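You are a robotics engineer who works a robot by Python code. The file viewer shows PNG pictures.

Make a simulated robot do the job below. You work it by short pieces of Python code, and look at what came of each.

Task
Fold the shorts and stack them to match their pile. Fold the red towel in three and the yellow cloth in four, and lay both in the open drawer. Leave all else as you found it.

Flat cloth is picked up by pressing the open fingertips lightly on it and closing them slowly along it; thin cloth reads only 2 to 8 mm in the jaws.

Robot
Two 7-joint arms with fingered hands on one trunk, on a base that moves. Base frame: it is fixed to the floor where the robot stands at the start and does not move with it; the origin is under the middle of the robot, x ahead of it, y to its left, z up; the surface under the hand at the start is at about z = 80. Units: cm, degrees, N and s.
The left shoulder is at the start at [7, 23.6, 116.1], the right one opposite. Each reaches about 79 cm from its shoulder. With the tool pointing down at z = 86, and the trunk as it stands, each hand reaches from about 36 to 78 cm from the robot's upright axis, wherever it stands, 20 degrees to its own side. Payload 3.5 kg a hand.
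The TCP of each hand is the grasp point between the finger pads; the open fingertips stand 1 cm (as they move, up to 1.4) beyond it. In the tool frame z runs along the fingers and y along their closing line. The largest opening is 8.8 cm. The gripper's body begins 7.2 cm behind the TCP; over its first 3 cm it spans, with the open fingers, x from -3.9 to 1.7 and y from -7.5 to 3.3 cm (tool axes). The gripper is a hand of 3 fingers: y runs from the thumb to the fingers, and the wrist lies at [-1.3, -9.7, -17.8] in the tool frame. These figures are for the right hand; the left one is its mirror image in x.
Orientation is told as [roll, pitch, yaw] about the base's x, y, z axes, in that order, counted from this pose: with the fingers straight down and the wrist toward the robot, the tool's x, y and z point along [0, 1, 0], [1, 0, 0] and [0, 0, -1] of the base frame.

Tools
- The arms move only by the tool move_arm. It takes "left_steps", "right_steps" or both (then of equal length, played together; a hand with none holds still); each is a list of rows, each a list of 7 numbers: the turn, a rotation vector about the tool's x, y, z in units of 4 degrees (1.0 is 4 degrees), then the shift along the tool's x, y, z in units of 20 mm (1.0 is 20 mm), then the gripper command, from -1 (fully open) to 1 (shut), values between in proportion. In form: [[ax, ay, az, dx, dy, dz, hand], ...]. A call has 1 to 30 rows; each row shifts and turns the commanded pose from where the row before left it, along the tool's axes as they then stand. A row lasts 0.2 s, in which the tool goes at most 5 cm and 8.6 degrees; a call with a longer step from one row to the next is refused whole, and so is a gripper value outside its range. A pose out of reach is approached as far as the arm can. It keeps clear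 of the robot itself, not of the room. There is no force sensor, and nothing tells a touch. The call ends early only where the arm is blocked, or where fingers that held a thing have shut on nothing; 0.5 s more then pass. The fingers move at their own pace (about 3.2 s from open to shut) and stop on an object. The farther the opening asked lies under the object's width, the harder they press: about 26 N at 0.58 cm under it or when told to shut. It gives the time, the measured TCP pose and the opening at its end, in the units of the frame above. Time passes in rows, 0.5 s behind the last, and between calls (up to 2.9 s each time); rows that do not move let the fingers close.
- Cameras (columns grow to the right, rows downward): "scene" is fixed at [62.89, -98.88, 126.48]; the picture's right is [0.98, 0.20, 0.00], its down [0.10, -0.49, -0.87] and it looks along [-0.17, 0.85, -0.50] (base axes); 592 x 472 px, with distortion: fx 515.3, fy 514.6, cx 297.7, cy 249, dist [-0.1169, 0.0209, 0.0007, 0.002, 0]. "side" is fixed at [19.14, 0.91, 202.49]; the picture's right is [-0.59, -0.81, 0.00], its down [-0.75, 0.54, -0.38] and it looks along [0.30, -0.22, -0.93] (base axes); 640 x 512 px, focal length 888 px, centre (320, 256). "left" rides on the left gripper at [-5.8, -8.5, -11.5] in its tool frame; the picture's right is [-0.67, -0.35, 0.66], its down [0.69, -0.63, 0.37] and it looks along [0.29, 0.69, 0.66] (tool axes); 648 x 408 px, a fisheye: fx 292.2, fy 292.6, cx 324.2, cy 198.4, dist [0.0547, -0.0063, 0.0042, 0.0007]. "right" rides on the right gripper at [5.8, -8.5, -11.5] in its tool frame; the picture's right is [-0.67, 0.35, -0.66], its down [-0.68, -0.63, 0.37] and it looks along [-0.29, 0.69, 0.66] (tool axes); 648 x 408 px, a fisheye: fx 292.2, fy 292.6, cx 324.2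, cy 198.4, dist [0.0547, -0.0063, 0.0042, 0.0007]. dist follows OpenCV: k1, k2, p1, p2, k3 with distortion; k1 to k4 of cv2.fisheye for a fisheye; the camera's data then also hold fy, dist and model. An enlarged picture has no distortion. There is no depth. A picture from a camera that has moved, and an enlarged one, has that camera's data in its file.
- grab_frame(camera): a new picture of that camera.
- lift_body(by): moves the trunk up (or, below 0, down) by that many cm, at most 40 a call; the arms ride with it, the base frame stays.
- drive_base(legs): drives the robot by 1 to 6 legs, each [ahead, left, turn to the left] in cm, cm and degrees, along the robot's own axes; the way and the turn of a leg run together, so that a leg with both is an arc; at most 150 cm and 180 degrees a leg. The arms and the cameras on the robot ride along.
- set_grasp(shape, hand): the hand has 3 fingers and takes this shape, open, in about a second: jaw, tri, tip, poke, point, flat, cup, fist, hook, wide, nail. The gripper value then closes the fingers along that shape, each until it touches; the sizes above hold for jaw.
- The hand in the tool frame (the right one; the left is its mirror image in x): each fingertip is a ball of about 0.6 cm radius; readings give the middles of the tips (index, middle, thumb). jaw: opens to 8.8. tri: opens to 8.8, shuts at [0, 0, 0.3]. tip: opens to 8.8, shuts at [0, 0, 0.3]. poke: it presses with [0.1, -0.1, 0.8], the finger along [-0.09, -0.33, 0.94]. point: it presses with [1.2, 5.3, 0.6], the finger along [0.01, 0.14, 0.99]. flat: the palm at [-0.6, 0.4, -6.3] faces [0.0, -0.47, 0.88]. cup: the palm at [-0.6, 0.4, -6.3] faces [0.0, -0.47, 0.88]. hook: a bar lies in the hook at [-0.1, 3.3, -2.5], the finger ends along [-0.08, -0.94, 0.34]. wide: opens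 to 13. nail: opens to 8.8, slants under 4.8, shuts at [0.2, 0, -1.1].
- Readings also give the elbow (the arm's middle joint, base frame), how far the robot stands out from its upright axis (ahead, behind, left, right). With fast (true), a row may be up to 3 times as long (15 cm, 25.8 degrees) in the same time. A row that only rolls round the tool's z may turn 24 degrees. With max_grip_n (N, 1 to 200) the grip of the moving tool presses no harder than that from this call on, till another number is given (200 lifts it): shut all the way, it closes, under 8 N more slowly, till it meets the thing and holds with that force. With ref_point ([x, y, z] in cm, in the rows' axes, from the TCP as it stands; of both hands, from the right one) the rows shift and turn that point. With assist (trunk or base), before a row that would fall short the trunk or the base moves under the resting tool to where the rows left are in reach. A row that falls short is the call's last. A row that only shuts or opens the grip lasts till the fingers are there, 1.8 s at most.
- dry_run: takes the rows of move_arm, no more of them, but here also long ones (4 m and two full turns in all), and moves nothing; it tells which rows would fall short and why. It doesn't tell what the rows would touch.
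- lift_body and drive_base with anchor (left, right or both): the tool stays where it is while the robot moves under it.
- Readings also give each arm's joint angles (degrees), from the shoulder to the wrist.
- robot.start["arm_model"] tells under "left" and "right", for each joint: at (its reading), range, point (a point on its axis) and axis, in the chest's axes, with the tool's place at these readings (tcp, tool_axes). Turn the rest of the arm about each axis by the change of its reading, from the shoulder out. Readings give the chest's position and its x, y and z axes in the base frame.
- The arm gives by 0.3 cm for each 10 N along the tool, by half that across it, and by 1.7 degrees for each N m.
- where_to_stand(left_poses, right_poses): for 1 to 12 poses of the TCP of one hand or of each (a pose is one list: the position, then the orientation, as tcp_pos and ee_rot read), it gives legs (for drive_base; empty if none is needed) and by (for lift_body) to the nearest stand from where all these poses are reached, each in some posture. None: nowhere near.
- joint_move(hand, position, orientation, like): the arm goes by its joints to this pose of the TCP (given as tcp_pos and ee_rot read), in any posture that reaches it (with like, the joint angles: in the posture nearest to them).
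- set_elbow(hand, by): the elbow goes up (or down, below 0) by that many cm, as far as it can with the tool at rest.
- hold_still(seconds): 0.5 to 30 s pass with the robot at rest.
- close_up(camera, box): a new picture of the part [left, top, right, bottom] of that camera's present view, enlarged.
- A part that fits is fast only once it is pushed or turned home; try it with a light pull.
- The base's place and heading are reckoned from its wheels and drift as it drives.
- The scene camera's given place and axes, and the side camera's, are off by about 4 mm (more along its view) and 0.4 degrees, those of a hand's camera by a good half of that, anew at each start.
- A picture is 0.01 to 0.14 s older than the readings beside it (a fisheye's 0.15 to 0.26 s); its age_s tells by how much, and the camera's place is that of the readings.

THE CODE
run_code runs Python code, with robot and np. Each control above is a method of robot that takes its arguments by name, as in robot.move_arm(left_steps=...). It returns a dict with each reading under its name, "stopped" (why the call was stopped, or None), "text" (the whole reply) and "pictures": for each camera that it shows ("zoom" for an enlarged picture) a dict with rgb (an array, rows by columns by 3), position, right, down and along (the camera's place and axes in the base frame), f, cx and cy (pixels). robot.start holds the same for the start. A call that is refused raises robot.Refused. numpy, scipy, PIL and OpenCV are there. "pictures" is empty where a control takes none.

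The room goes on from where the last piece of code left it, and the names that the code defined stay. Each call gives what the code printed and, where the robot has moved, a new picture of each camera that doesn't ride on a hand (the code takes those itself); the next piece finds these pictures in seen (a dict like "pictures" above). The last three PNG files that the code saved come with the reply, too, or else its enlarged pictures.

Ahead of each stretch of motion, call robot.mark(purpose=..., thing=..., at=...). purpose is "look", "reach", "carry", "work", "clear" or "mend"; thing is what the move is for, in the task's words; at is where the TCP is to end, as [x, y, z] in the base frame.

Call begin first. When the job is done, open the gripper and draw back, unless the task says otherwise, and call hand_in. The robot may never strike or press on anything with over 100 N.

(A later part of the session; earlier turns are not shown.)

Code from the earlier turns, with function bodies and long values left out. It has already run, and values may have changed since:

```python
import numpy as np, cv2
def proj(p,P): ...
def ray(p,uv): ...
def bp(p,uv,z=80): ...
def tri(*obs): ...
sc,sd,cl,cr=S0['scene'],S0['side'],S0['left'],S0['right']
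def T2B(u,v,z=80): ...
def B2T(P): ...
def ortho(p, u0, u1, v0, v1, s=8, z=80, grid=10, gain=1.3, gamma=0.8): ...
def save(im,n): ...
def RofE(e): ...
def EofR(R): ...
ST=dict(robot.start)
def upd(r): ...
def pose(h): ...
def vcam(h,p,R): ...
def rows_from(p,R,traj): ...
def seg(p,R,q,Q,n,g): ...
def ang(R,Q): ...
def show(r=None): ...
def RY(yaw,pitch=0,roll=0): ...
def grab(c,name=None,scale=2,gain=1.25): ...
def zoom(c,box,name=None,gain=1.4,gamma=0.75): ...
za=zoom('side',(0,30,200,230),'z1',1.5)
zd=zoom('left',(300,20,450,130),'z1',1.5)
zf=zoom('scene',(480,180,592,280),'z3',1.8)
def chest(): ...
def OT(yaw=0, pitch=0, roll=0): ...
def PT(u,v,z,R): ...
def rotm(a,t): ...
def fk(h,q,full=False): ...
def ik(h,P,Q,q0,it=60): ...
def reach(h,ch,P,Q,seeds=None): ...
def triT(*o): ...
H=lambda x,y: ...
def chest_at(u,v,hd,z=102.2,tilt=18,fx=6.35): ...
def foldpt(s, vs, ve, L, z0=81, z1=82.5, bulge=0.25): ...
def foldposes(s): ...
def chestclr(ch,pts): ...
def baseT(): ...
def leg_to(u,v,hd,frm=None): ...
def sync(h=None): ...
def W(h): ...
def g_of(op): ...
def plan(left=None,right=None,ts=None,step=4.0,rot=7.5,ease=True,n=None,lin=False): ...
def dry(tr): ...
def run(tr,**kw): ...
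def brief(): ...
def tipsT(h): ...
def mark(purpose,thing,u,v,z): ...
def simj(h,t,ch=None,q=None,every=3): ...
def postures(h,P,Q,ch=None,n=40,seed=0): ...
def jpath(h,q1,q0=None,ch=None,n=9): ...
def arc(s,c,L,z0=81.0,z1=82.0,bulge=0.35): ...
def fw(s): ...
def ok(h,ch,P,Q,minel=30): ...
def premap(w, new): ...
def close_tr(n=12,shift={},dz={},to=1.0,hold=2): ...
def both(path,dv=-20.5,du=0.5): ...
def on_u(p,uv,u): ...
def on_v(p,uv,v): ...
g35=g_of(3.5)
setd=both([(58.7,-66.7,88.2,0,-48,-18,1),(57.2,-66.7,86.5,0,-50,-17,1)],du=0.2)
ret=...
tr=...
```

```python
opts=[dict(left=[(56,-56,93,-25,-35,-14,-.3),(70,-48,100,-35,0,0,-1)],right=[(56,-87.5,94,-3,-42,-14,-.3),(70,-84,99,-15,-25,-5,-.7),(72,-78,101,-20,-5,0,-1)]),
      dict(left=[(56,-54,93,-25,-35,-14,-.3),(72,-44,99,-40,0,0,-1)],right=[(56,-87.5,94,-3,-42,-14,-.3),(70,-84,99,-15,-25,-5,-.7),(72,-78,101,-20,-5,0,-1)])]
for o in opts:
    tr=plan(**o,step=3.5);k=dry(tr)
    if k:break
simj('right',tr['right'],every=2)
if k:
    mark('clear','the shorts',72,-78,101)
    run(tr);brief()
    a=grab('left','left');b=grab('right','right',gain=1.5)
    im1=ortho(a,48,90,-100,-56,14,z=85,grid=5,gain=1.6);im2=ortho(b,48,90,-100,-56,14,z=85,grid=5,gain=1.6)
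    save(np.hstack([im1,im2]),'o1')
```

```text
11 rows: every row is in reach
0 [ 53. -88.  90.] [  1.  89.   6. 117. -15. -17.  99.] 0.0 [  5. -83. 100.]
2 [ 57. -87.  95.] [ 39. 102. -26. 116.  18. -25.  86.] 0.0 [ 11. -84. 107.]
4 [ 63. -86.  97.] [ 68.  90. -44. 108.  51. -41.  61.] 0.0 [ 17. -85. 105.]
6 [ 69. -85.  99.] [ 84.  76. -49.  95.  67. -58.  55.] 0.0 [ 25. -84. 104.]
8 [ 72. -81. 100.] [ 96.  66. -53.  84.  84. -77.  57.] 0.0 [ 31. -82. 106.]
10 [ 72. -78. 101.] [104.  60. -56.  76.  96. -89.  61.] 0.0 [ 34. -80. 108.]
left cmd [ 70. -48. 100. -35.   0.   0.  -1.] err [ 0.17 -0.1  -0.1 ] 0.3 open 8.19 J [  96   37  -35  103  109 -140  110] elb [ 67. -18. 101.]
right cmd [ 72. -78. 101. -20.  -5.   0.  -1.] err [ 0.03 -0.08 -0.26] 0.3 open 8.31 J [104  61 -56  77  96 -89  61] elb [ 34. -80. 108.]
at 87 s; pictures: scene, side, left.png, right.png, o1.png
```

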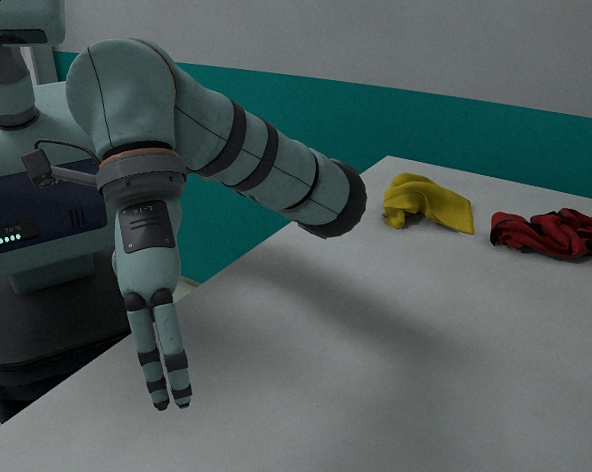

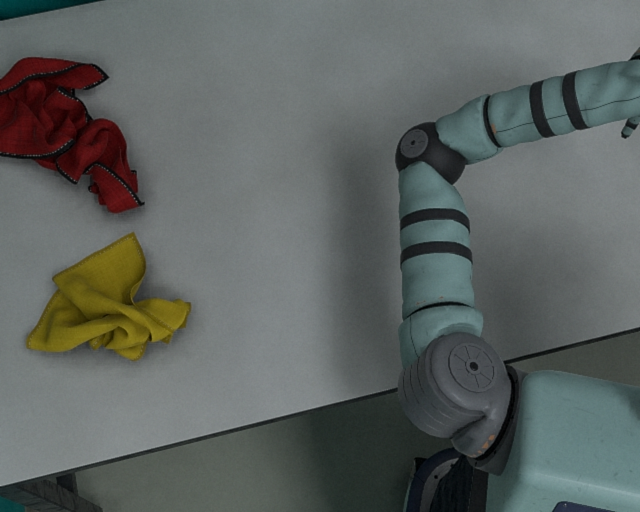

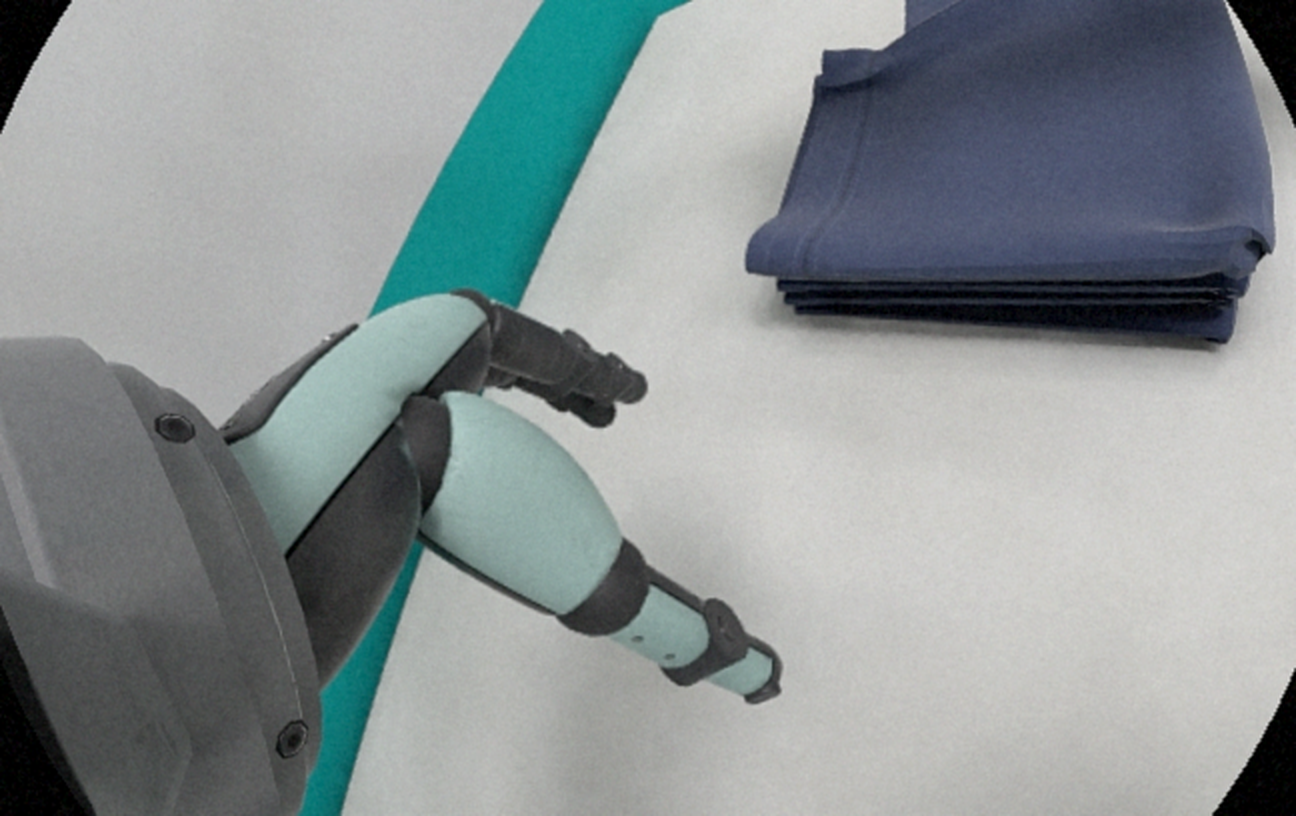

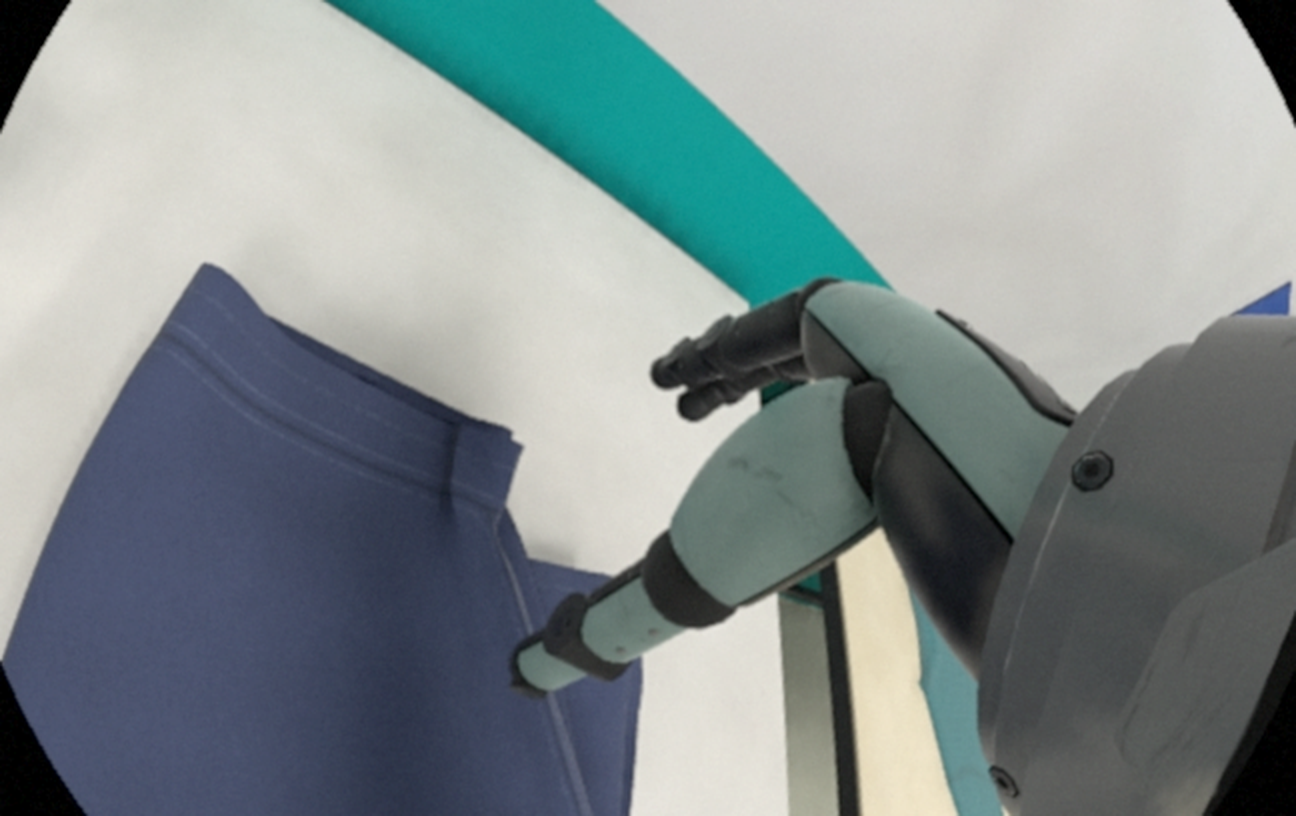

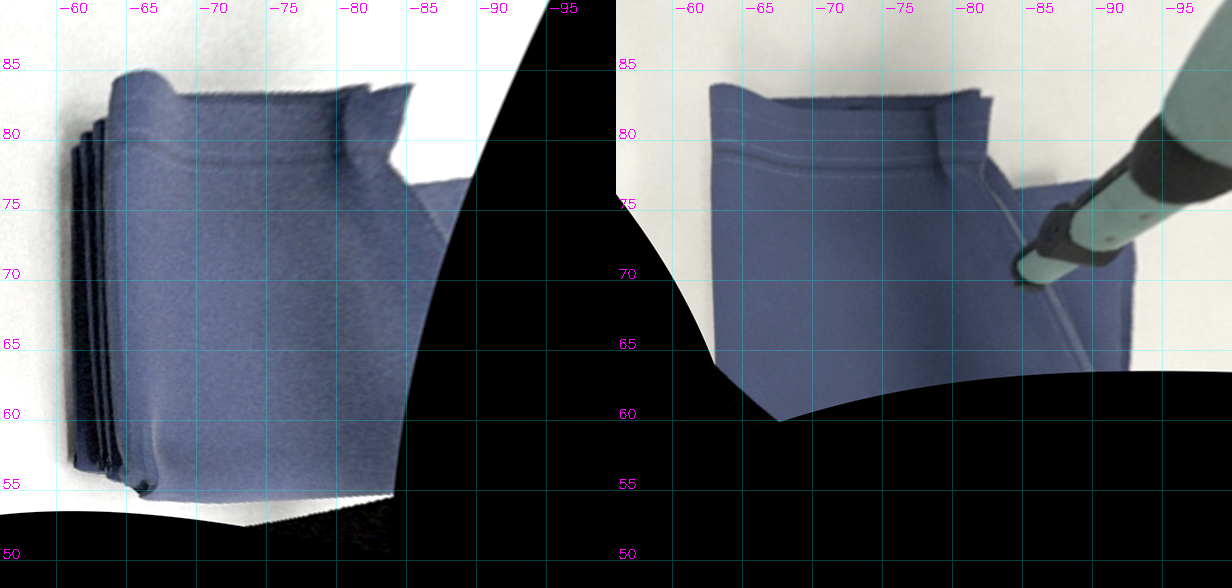

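```python
z1=zoom('left',(360,0,648,190),'z1',1.7);z2=zoom('right',(80,110,340,400),'z2',1.8)
print('waist left loop',triT((a,H(750,245)),(b,H(208,264))))
print('waist right corner',triT((a,H(824,50)),(b,H(523,447))))
print('waist right bump',triT((a,H(822,76)),(b,H(511,430))))
print('junction',triT((a,H(884,49)),(b,H(503,510))))
```

```text
waist left loop ([81.4, -63.8, 88.5], [0.02, 0.02])
waist right corner ([81.2, -81.5, 87.8], [0.15, 0.15])
waist right bump ([83.2, -81.7, 85.4], [0.16, 0.16])
junction ([77.4, -81.6, 86.7], [0.3, 0.3])
at 89 s; pictures: z1.png, z2.png
```

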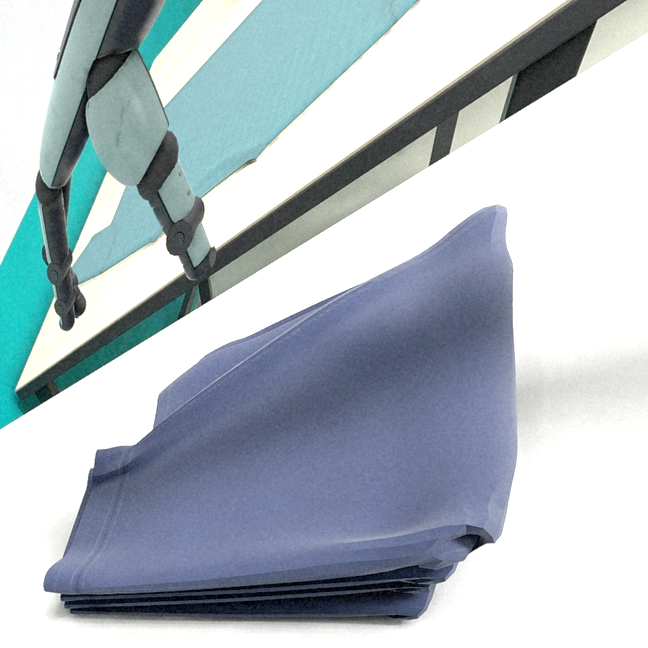

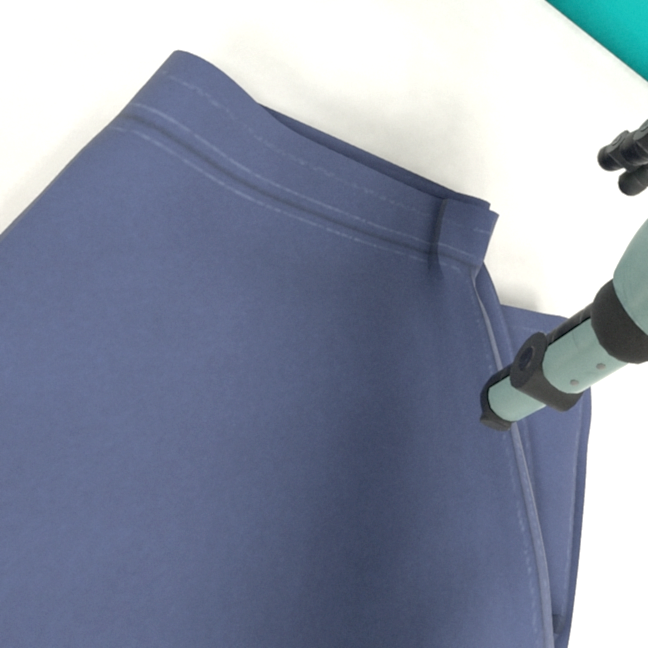

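```python
tr=plan(right=[(66,-85.5,93,15,0,-5,-1),(65,-86.6,88.5,24,0,-5,-1),(65,-86.6,85.4,24,0,-5,-1)],step=2.5)
if dry(tr):
    mark('work','the shorts: pat flat on the pile',65,-86.6,85.4)
    run(tr);brief();print(tipsT('right'))
    z1=zoom('left',(360,0,648,190),'z1',1.5);b=grab('right','right',gain=1.5)
```

```text
10 rows: every row is in reach
left cmd [ 70. -48. 100. -35.   0.   0.  -1.] err [ 0.02  0.01 -0.06] 0.2 open 8.15 J [  95   37  -35  103  108 -140  110] elb [ 67. -18. 101.]
right cmd [ 65.  -86.6  85.4  24.    0.   -5.   -1. ] err [-0.05  0.06  0.67] 0.9 open 8.27 J [ 76  65 -40  68 117 -79 -14] elb [ 28. -83.  99.]
[[ 69.38 -84.15  85.89]
 [ 69.95 -85.48  85.93]
 [ 60.44 -88.81  85.88]]
at 94 s; pictures: scene, side, z1.png, right.png
```

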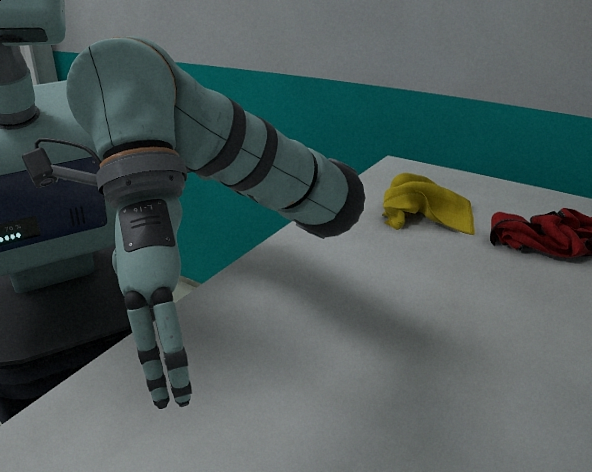

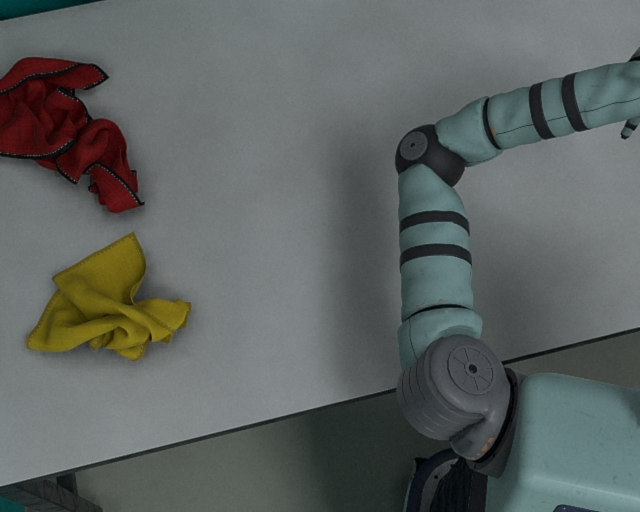

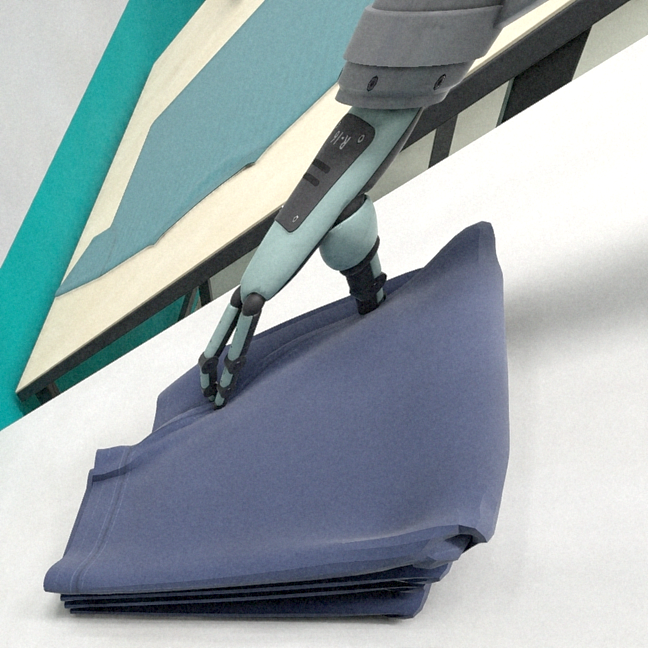

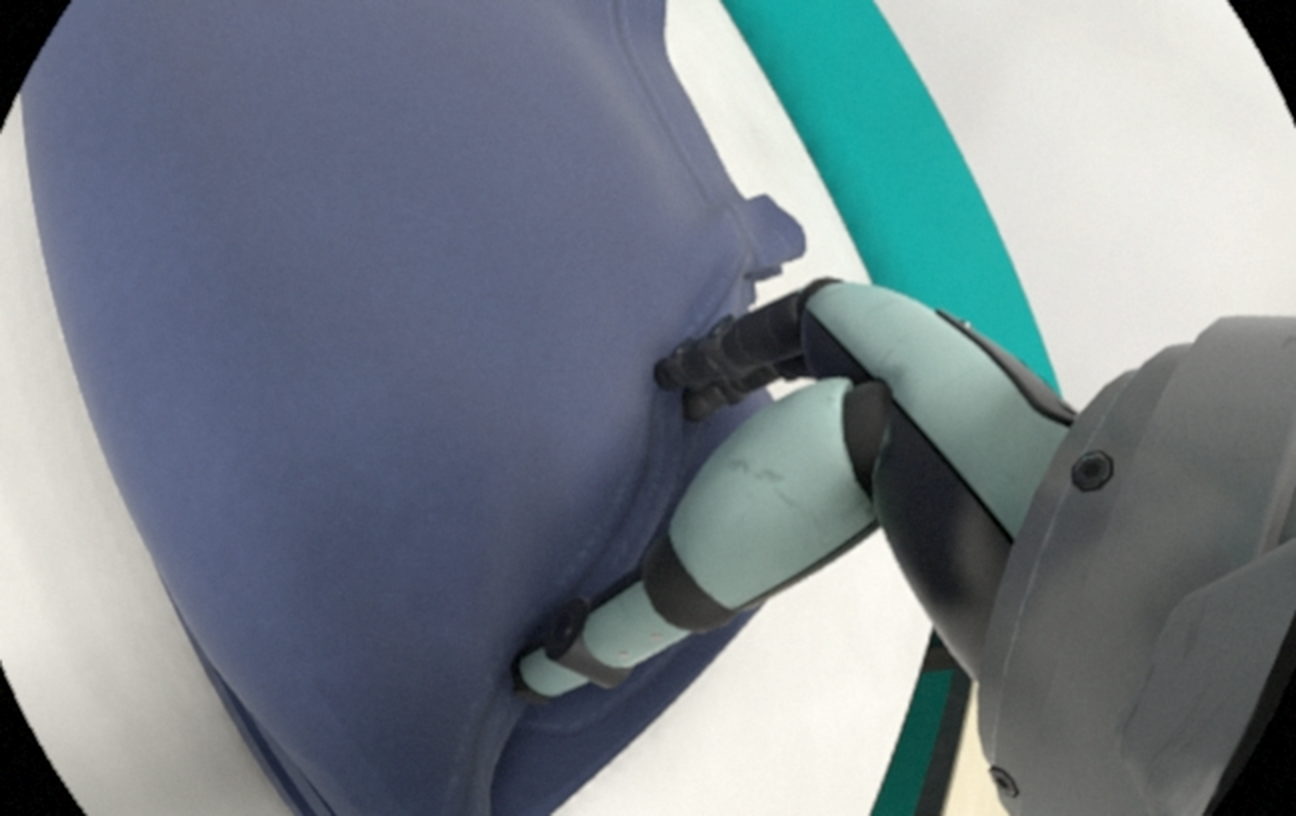

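```python
tr=plan(right=[(65,-86.6,90,24,0,-5,-1),(68,-76,101,-5,0,0,-1)],step=3)
if dry(tr):
    mark('clear','the shorts',68,-76,101)
    run(tr);brief()
    z1=zoom('left',(360,0,648,190),'z1',1.5);b=grab('right','right',gain=1.5);a=grab('left')
```

```text
9 rows: every row is in reach
left cmd [ 70. -48. 100. -35.   0.   0.  -1.] err [ 0.16 -0.13 -0.08] 0.2 open 8.15 J [  96   37  -35  103  108 -140  110] elb [ 67. -18. 101.]
right cmd [ 68. -76. 101.  -5.   0.   0.  -1.] err [-0.   -0.08 -0.12] 0.2 open 8.7 J [101  65 -52  82 109 -93  48] elb [ 32. -81. 108.]
at 99 s; pictures: scene, side, z1.png, right.png
```

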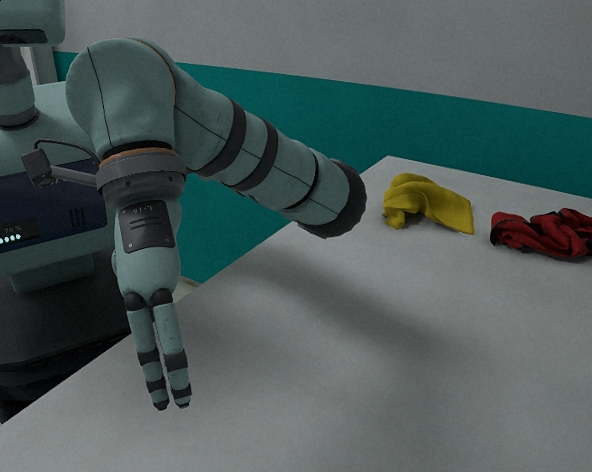

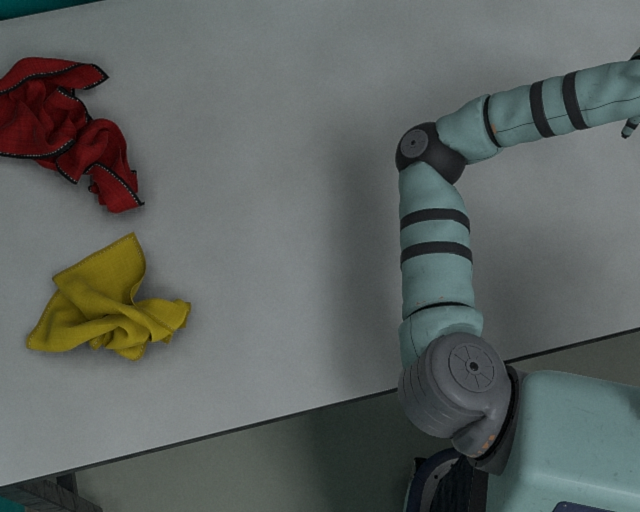

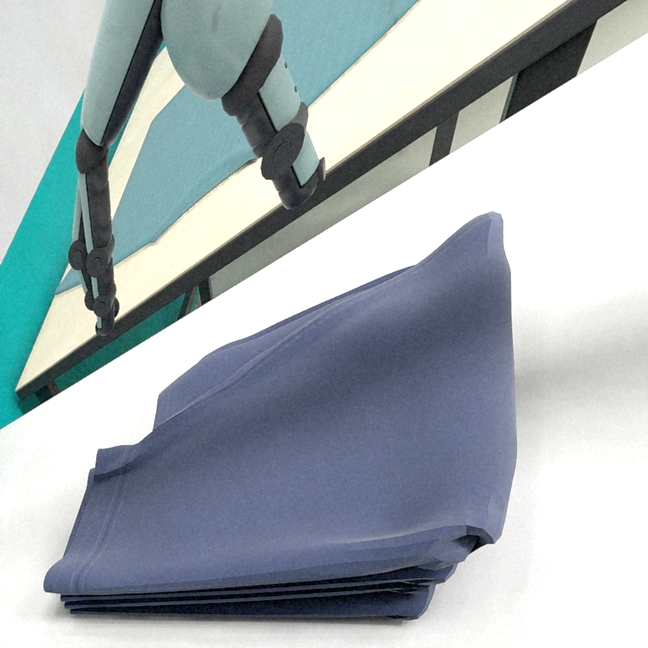

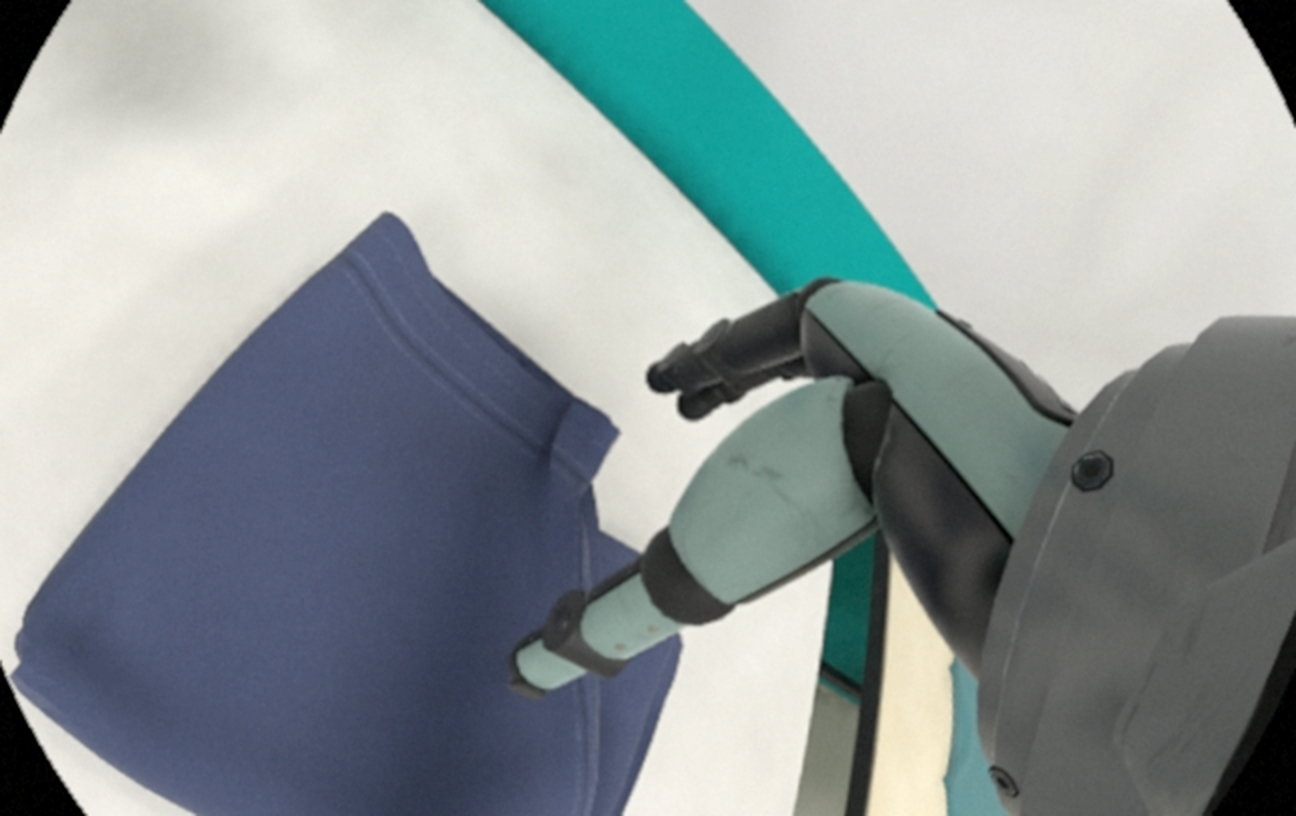

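```python
pts={'A':[(za,(279,122)),(zd,(376,193))],'B':[(za,(370,444)),(zd,(535,454)),(zf,(90,317))],
'e1':[(za,(247,341)),(zd,(347,382))],'e2':[(za,(196,393)),(zd,(306,483))],'e3':[(za,(190,284)),(zd,(268,354))],'e4':[(za,(152,146)),(zd,(222,250))],'t1':[(za,(347,361)),(zd,(484,371))],'t2':[(za,(228,405)),(zd,(343,485))],'Atop':[(za,(240,88)),(zd,(330,181))]}
for n,o in pts.items(): print(n,triT(*o))
for z in(81,84): print(z,B2T(bp(zd,[(130,512),(50,455),(75,398),(160,300),(415,530)],z)).round(1).tolist())
save(ortho(zd,72,116,14,52,20,z=83,grid=5,gain=1.5),'o1')
z2=zoom('side',(0,40,160,220),'z2',1.5)
z3=zoom('scene',(485,195,592,270),'z3',1.9)
```

```text
A ([103.8, 21.1, 80.8], [0.09, 0.09])
B ([81.0, 19.5, 80.0], [0.34, 0.19, 0.23])
e1 ([86.6, 24.8, 84.6], [0.2, 0.2])
e2 ([85.4, 28.6, 82.1], [0.14, 0.14])
e3 ([90.6, 27.4, 85.6], [0.07, 0.07])
e4 ([100.3, 28.2, 85.9], [0.06, 0.06])
t1 ([85.5, 19.8, 81.6], [0.06, 0.06])
t2 ([84.4, 27.1, 81.6], [0.07, 0.07])
Atop ([106.2, 23.0, 81.7], [0.14, 0.14])
81 [[93.5, 39.4, 81.0], [103.7, 45.0, 81.0], [107.2, 42.5, 81.0], [109.7, 35.0, 81.0], [80.0, 24.8, 81.0]]
84 [[89.3, 37.4, 84.0], [98.6, 42.5, 84.0], [101.8, 40.2, 84.0], [104.1, 33.3, 84.0], [77.0, 24.0, 84.0]]
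at 102 s; pictures: o1.png, z2.png, z3.png
```

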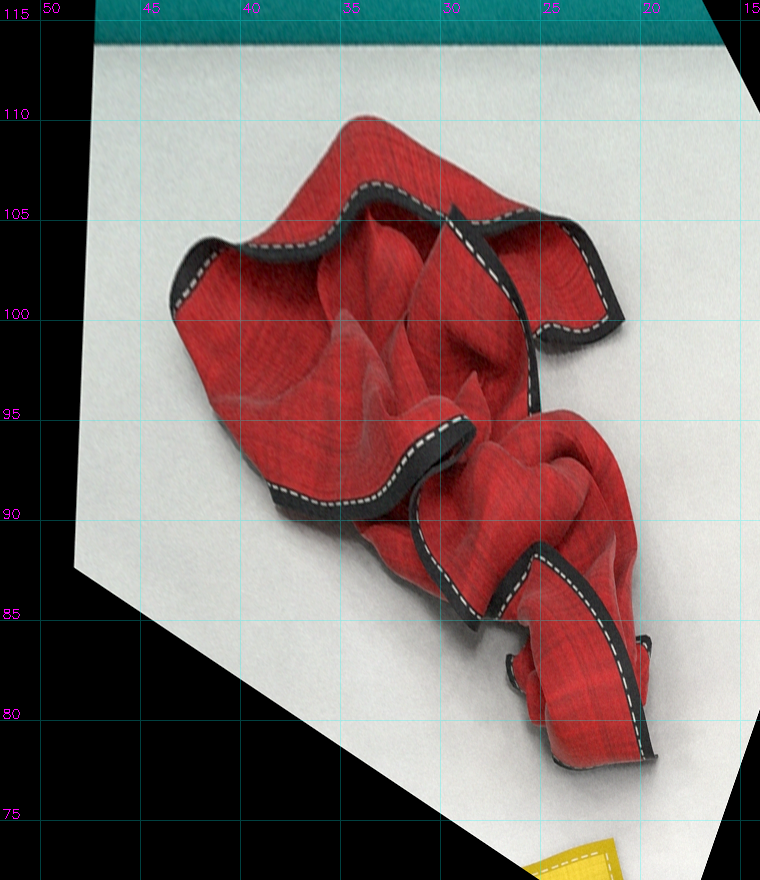

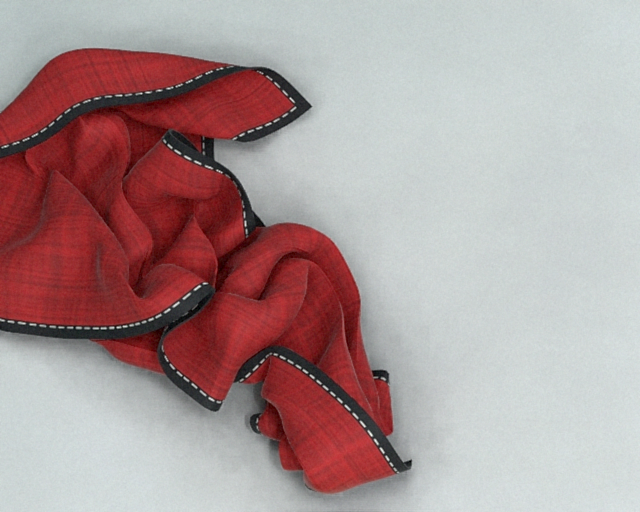

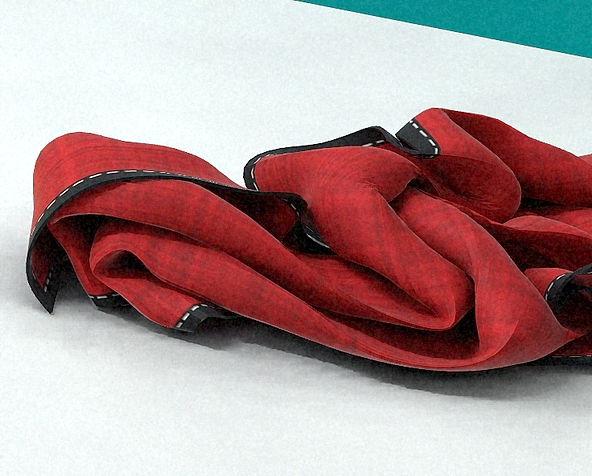

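```python
mark('reach','the red towel',81,19.5,83)
L=leg_to(16.3,2,0);print(L)
r=upd(robot.drive_base(legs=[L]));print(r['stopped'],baseT());sync();brief()
a=grab('left','left');b=grab('right','right')
```

```text
[-6.36, 29.47, 25.2]
None [16.23  1.22 -0.3 ]
left cmd [ 73.5   5.3  99.9 -10.3   0.1  -0.1  -1. ] err [0. 0. 0.] 0.0 open 8.15 J [  96   37  -35  103  108 -140  110] elb [ 59.  31. 101.]
right cmd [ 83.2 -21.1 100.8  19.8   0.1   0.   -1. ] err [0. 0. 0.] 0.0 open 8.7 J [101  66 -52  82 109 -93  48] elb [ 52. -41. 108.]
at 105 s; pictures: scene, side, left.png, right.png
```

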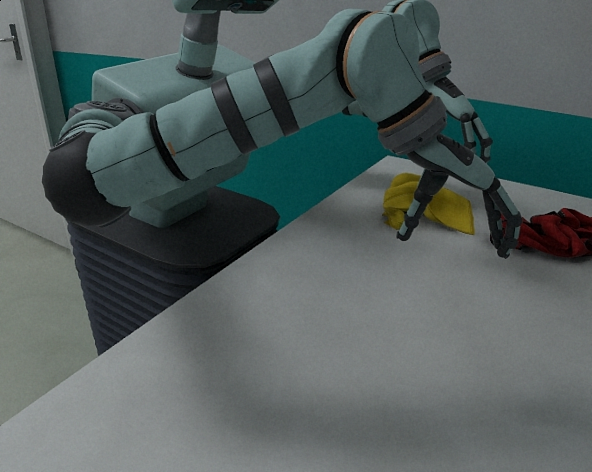

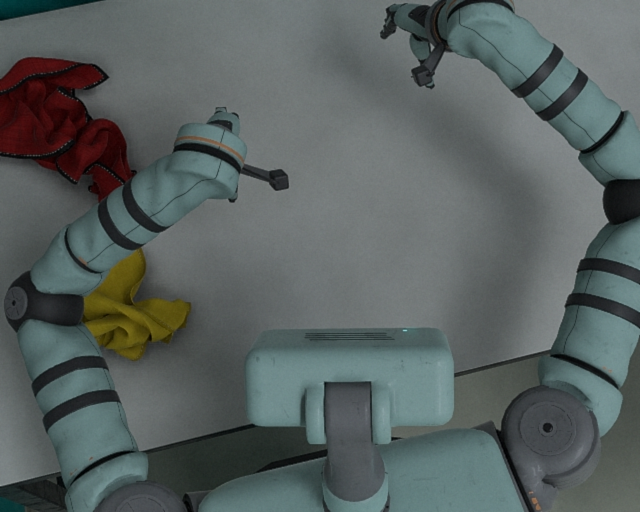

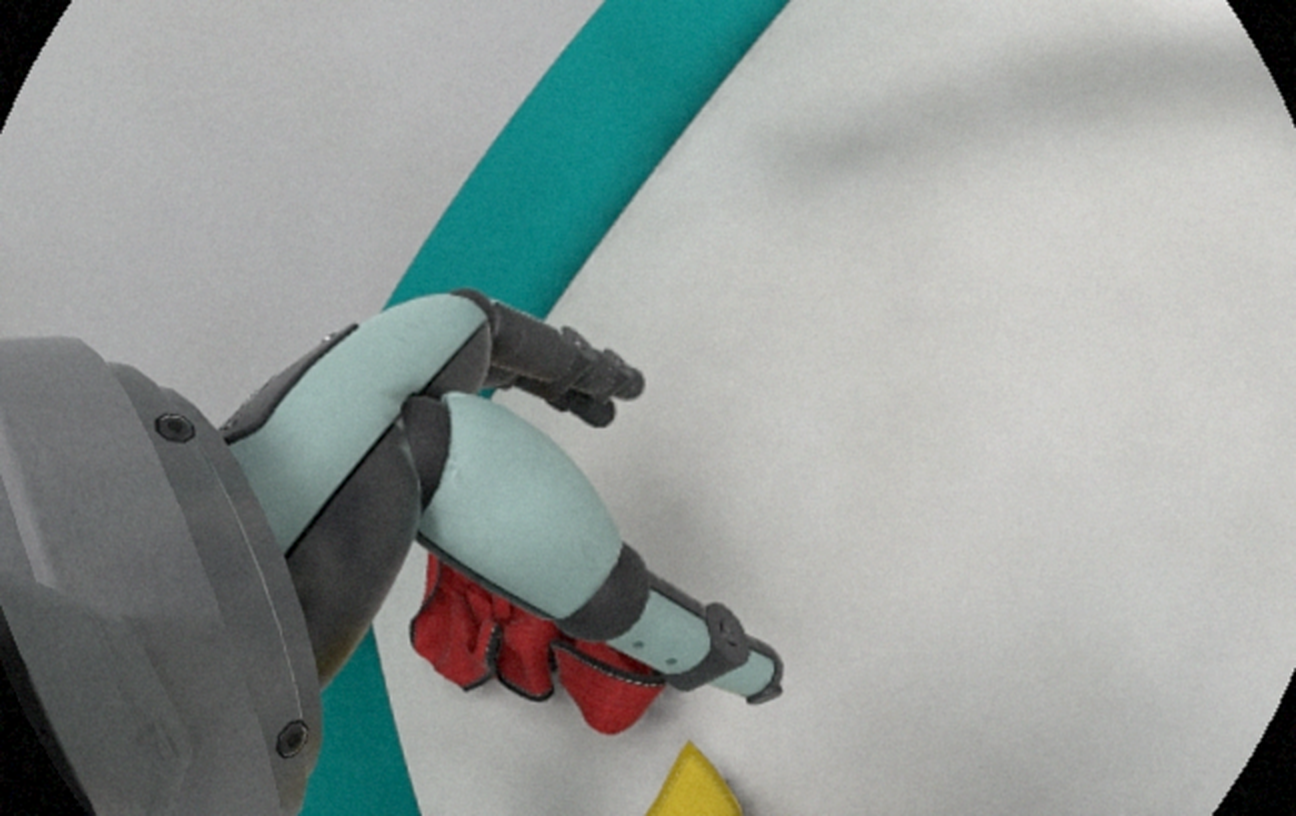

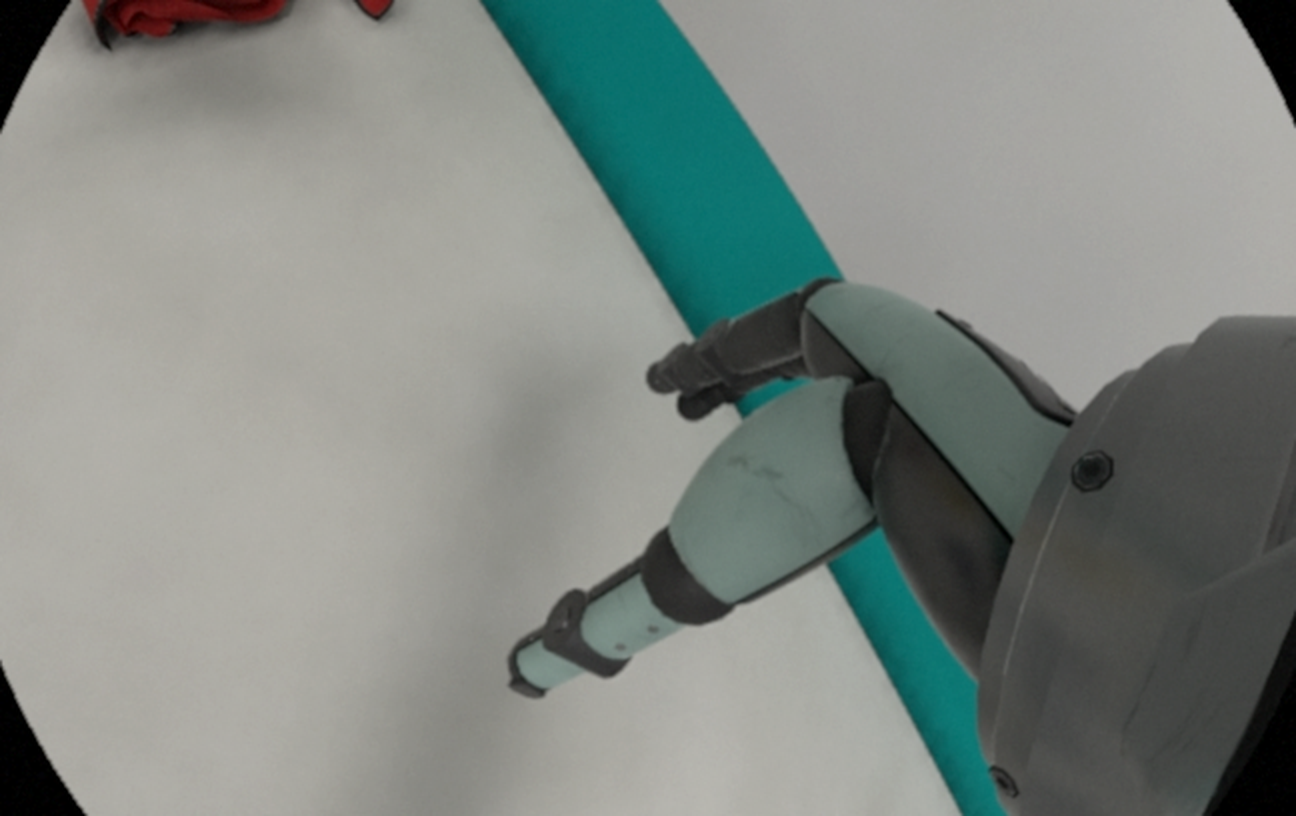

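```python
print('yellow tip: hand',B2T(bp(a,[H(689,741)],80.3)),'side',B2T(bp(sd,[(134,232.5)],80.3)),'scene',B2T(bp(sc,[(474,234.5)],80.3)),'left0',B2T(bp(cl,[H(863,253)],80.3)))
print('B hand',B2T(bp(b,[H(108,49)],80.2)),'side',B2T(bp(za,[(370,444)],80.2)),'scene',B2T(bp(zf,[(90,317)],80.2)))
print('A hand',B2T(bp(b,[H(377,19)],80.8)))
print('far edge',B2T(bp(b,[H(482,0),H(600,170),H(695,337),H(850,600)],80.05)),B2T(bp(a,[H(700,115),H(560,302)],80.05)))
def markpts(p,P,name=None,gain=1.5):
    im=np.ascontiguousarray(np.clip(255*((p['rgb']/255.)**.75)*gain,0,255).astype(np.uint8))
    for q in proj(p,np.array(P)): cv2.drawMarker(im,(int(round(q[0])),int(round(q[1]))),(255,0,255),cv2.MARKER_CROSS,12,1)
    if name: save(im,name)
    return im
def tipsB(h):
    p,R=pose(h);return np.array(ST[h+'_fingertips'])@R.T+p
s1=zoom('scene',(380,120,540,270));s2=zoom('side',(360,0,460,100));s3=zoom('side',(180,90,300,210))
allt=np.r_[tipsB('left'),tipsB('right'),[a['position'],b['position']]]
markpts(s1,allt,'z1');markpts(s2,allt,'z2');markpts(s3,allt,'z3')
print(s1['f'],s2['f'],s3['f'])
```

```text
yellow tip: hand [[76.28 21.51 80.3 ]] side [[76.1  21.94 80.3 ]] scene [[76.66 21.55 80.3 ]] left0 [[76.27 21.63 80.3 ]]
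B hand [[80.37 19.26 80.2 ]] side [[80.53 19.58 80.2 ]] scene [[81.28 19.3  80.2 ]]
A hand [[103.4   20.92  80.8 ]]
far edge [[119.55  26.69  80.05]
 [120.91   1.78  80.05]
 [119.91 -17.7   80.05]
 [120.75 -49.94  80.05]] [[119.58 -16.94  80.05]
 [119.5    8.47  80.05]]
1583.6 4548.6 3790.5
at 107 s; pictures: z1.png, z2.png, z3.png
```

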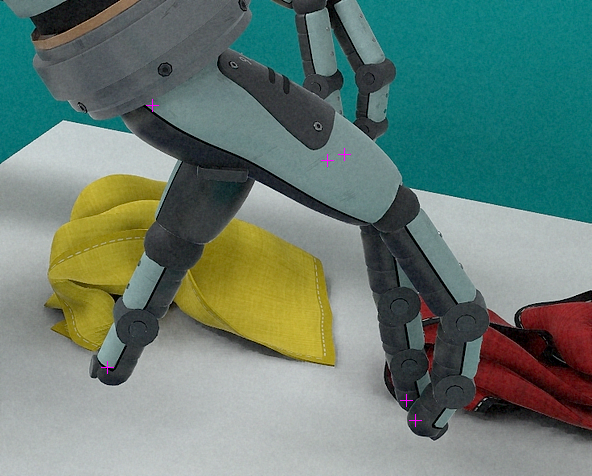

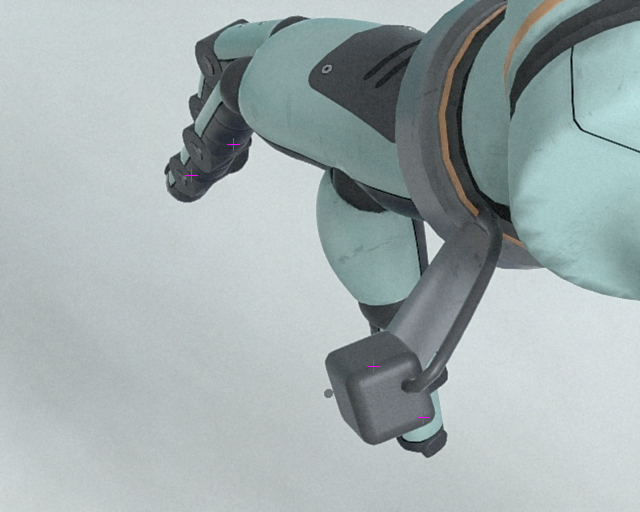

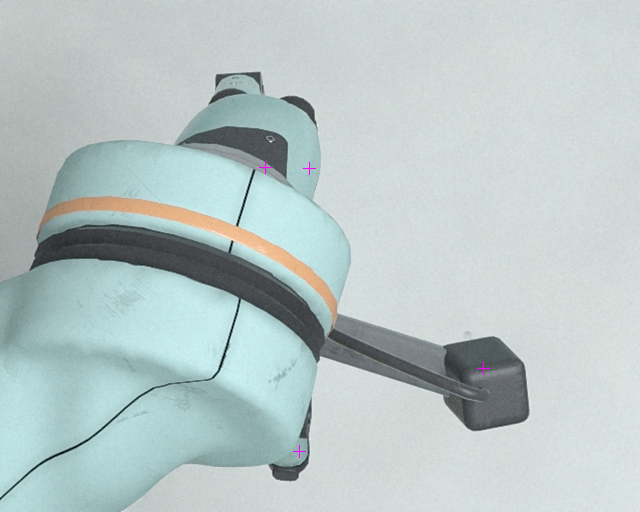

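```python
g26=g_of(2.6)
tr=plan(left=[(78,10,92,-3,0,28,g_of(5)),(80.3,15.3,85.8,0,0,48,g26)],step=2.6)
simj('left',tr['left'])
if dry(tr):
    mark('reach','the red towel: near corner',80.3,21,82)
    run(tr);brief();print(tipsT('left'))
    a=grab('left','left');z1=zoom('left',(240,130,460,350),'z1',1.5);z3=zoom('scene',(455,185,555,270),'z3',1.9)
```

```text
0 [74.  6. 99.] [  95.   36.  -37.  101.  106. -142.  110.] 0.0 [ 59.  31. 101.]
3 [77.  9. 94.] [  96.   34.  -49.   95.  100. -150.  109.] 0.0 [ 59.  29. 100.]
6 [79. 13. 88.] [  92.   32.  -58.   89.   90. -154.  105.] 0.0 [59. 29. 98.]
8 [80. 15. 86.] [  90.   32.  -61.   86.   83. -153.  101.] 0.0 [58. 29. 96.]
9 rows: every row is in reach
left cmd [80.3 15.3 85.8  0.   0.  48.   0.4] err [ 0.03 -0.04 -0.05] 0.2 open 4.1 J [  96   35  -70   87   88 -147  103] elb [59. 29. 99.]
right cmd [ 83.2 -21.1 100.8  19.8   0.1   0.   -1. ] err [ 0.   -0.01  0.01] 0.0 open 8.7 J [101  66 -52  82 109 -93  48] elb [ 52. -41. 108.]
[[84.76 15.16 85.21]
 [82.27 16.06 86.2 ]
 [78.34 15.41 85.61]]
at 112 s; pictures: scene, side, left.png, z1.png, z3.png
```

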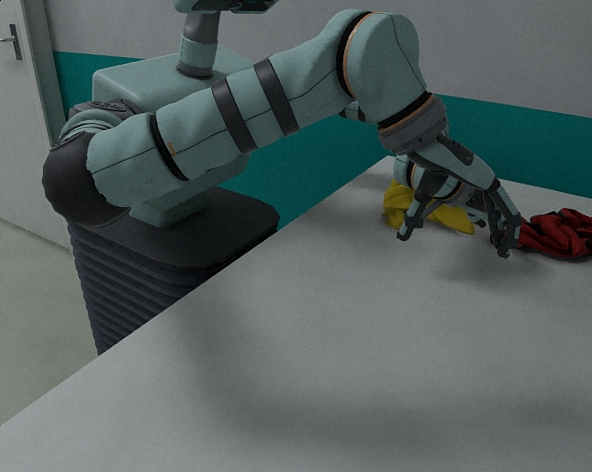

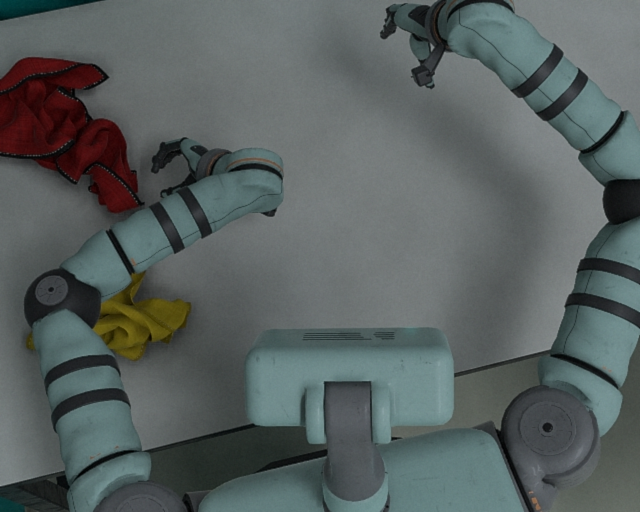

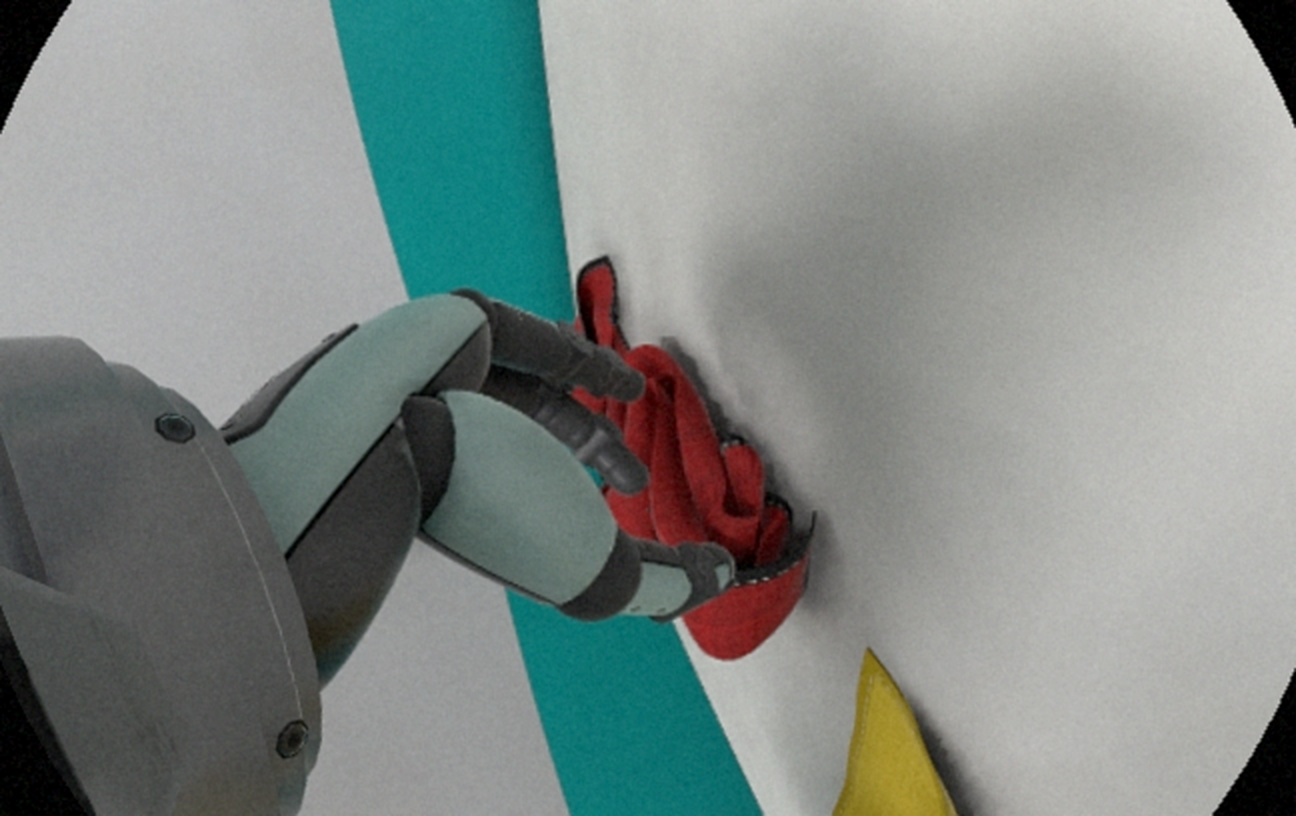

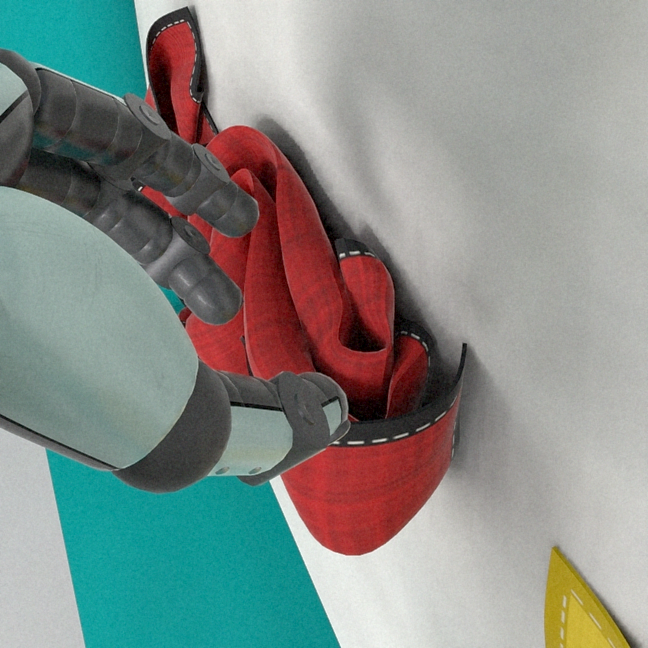

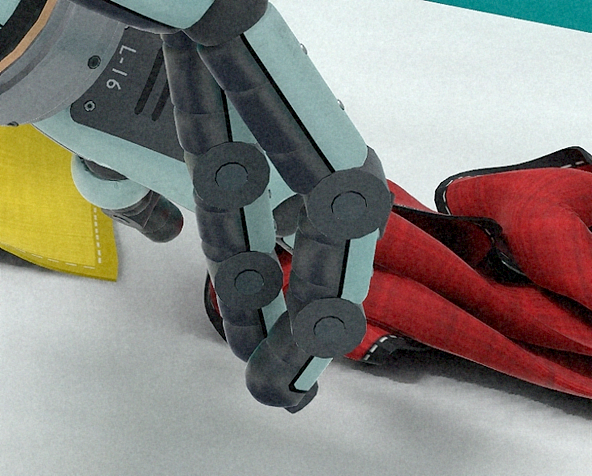

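```python
r=robot.grab_frame(camera='left');print(r['text'][:900])
print(ST['left_fingertips'],ST['left_opening'])
s=zoom('side',(140,120,260,220),'z1',1.7)
```

```text
taken
[[-0.45, 4.44, 0.28], [0.88, 1.94, 0.29], [-0.01, -1.99, 0.21]] 4.1
at 112 s; pictures: z1.png
```

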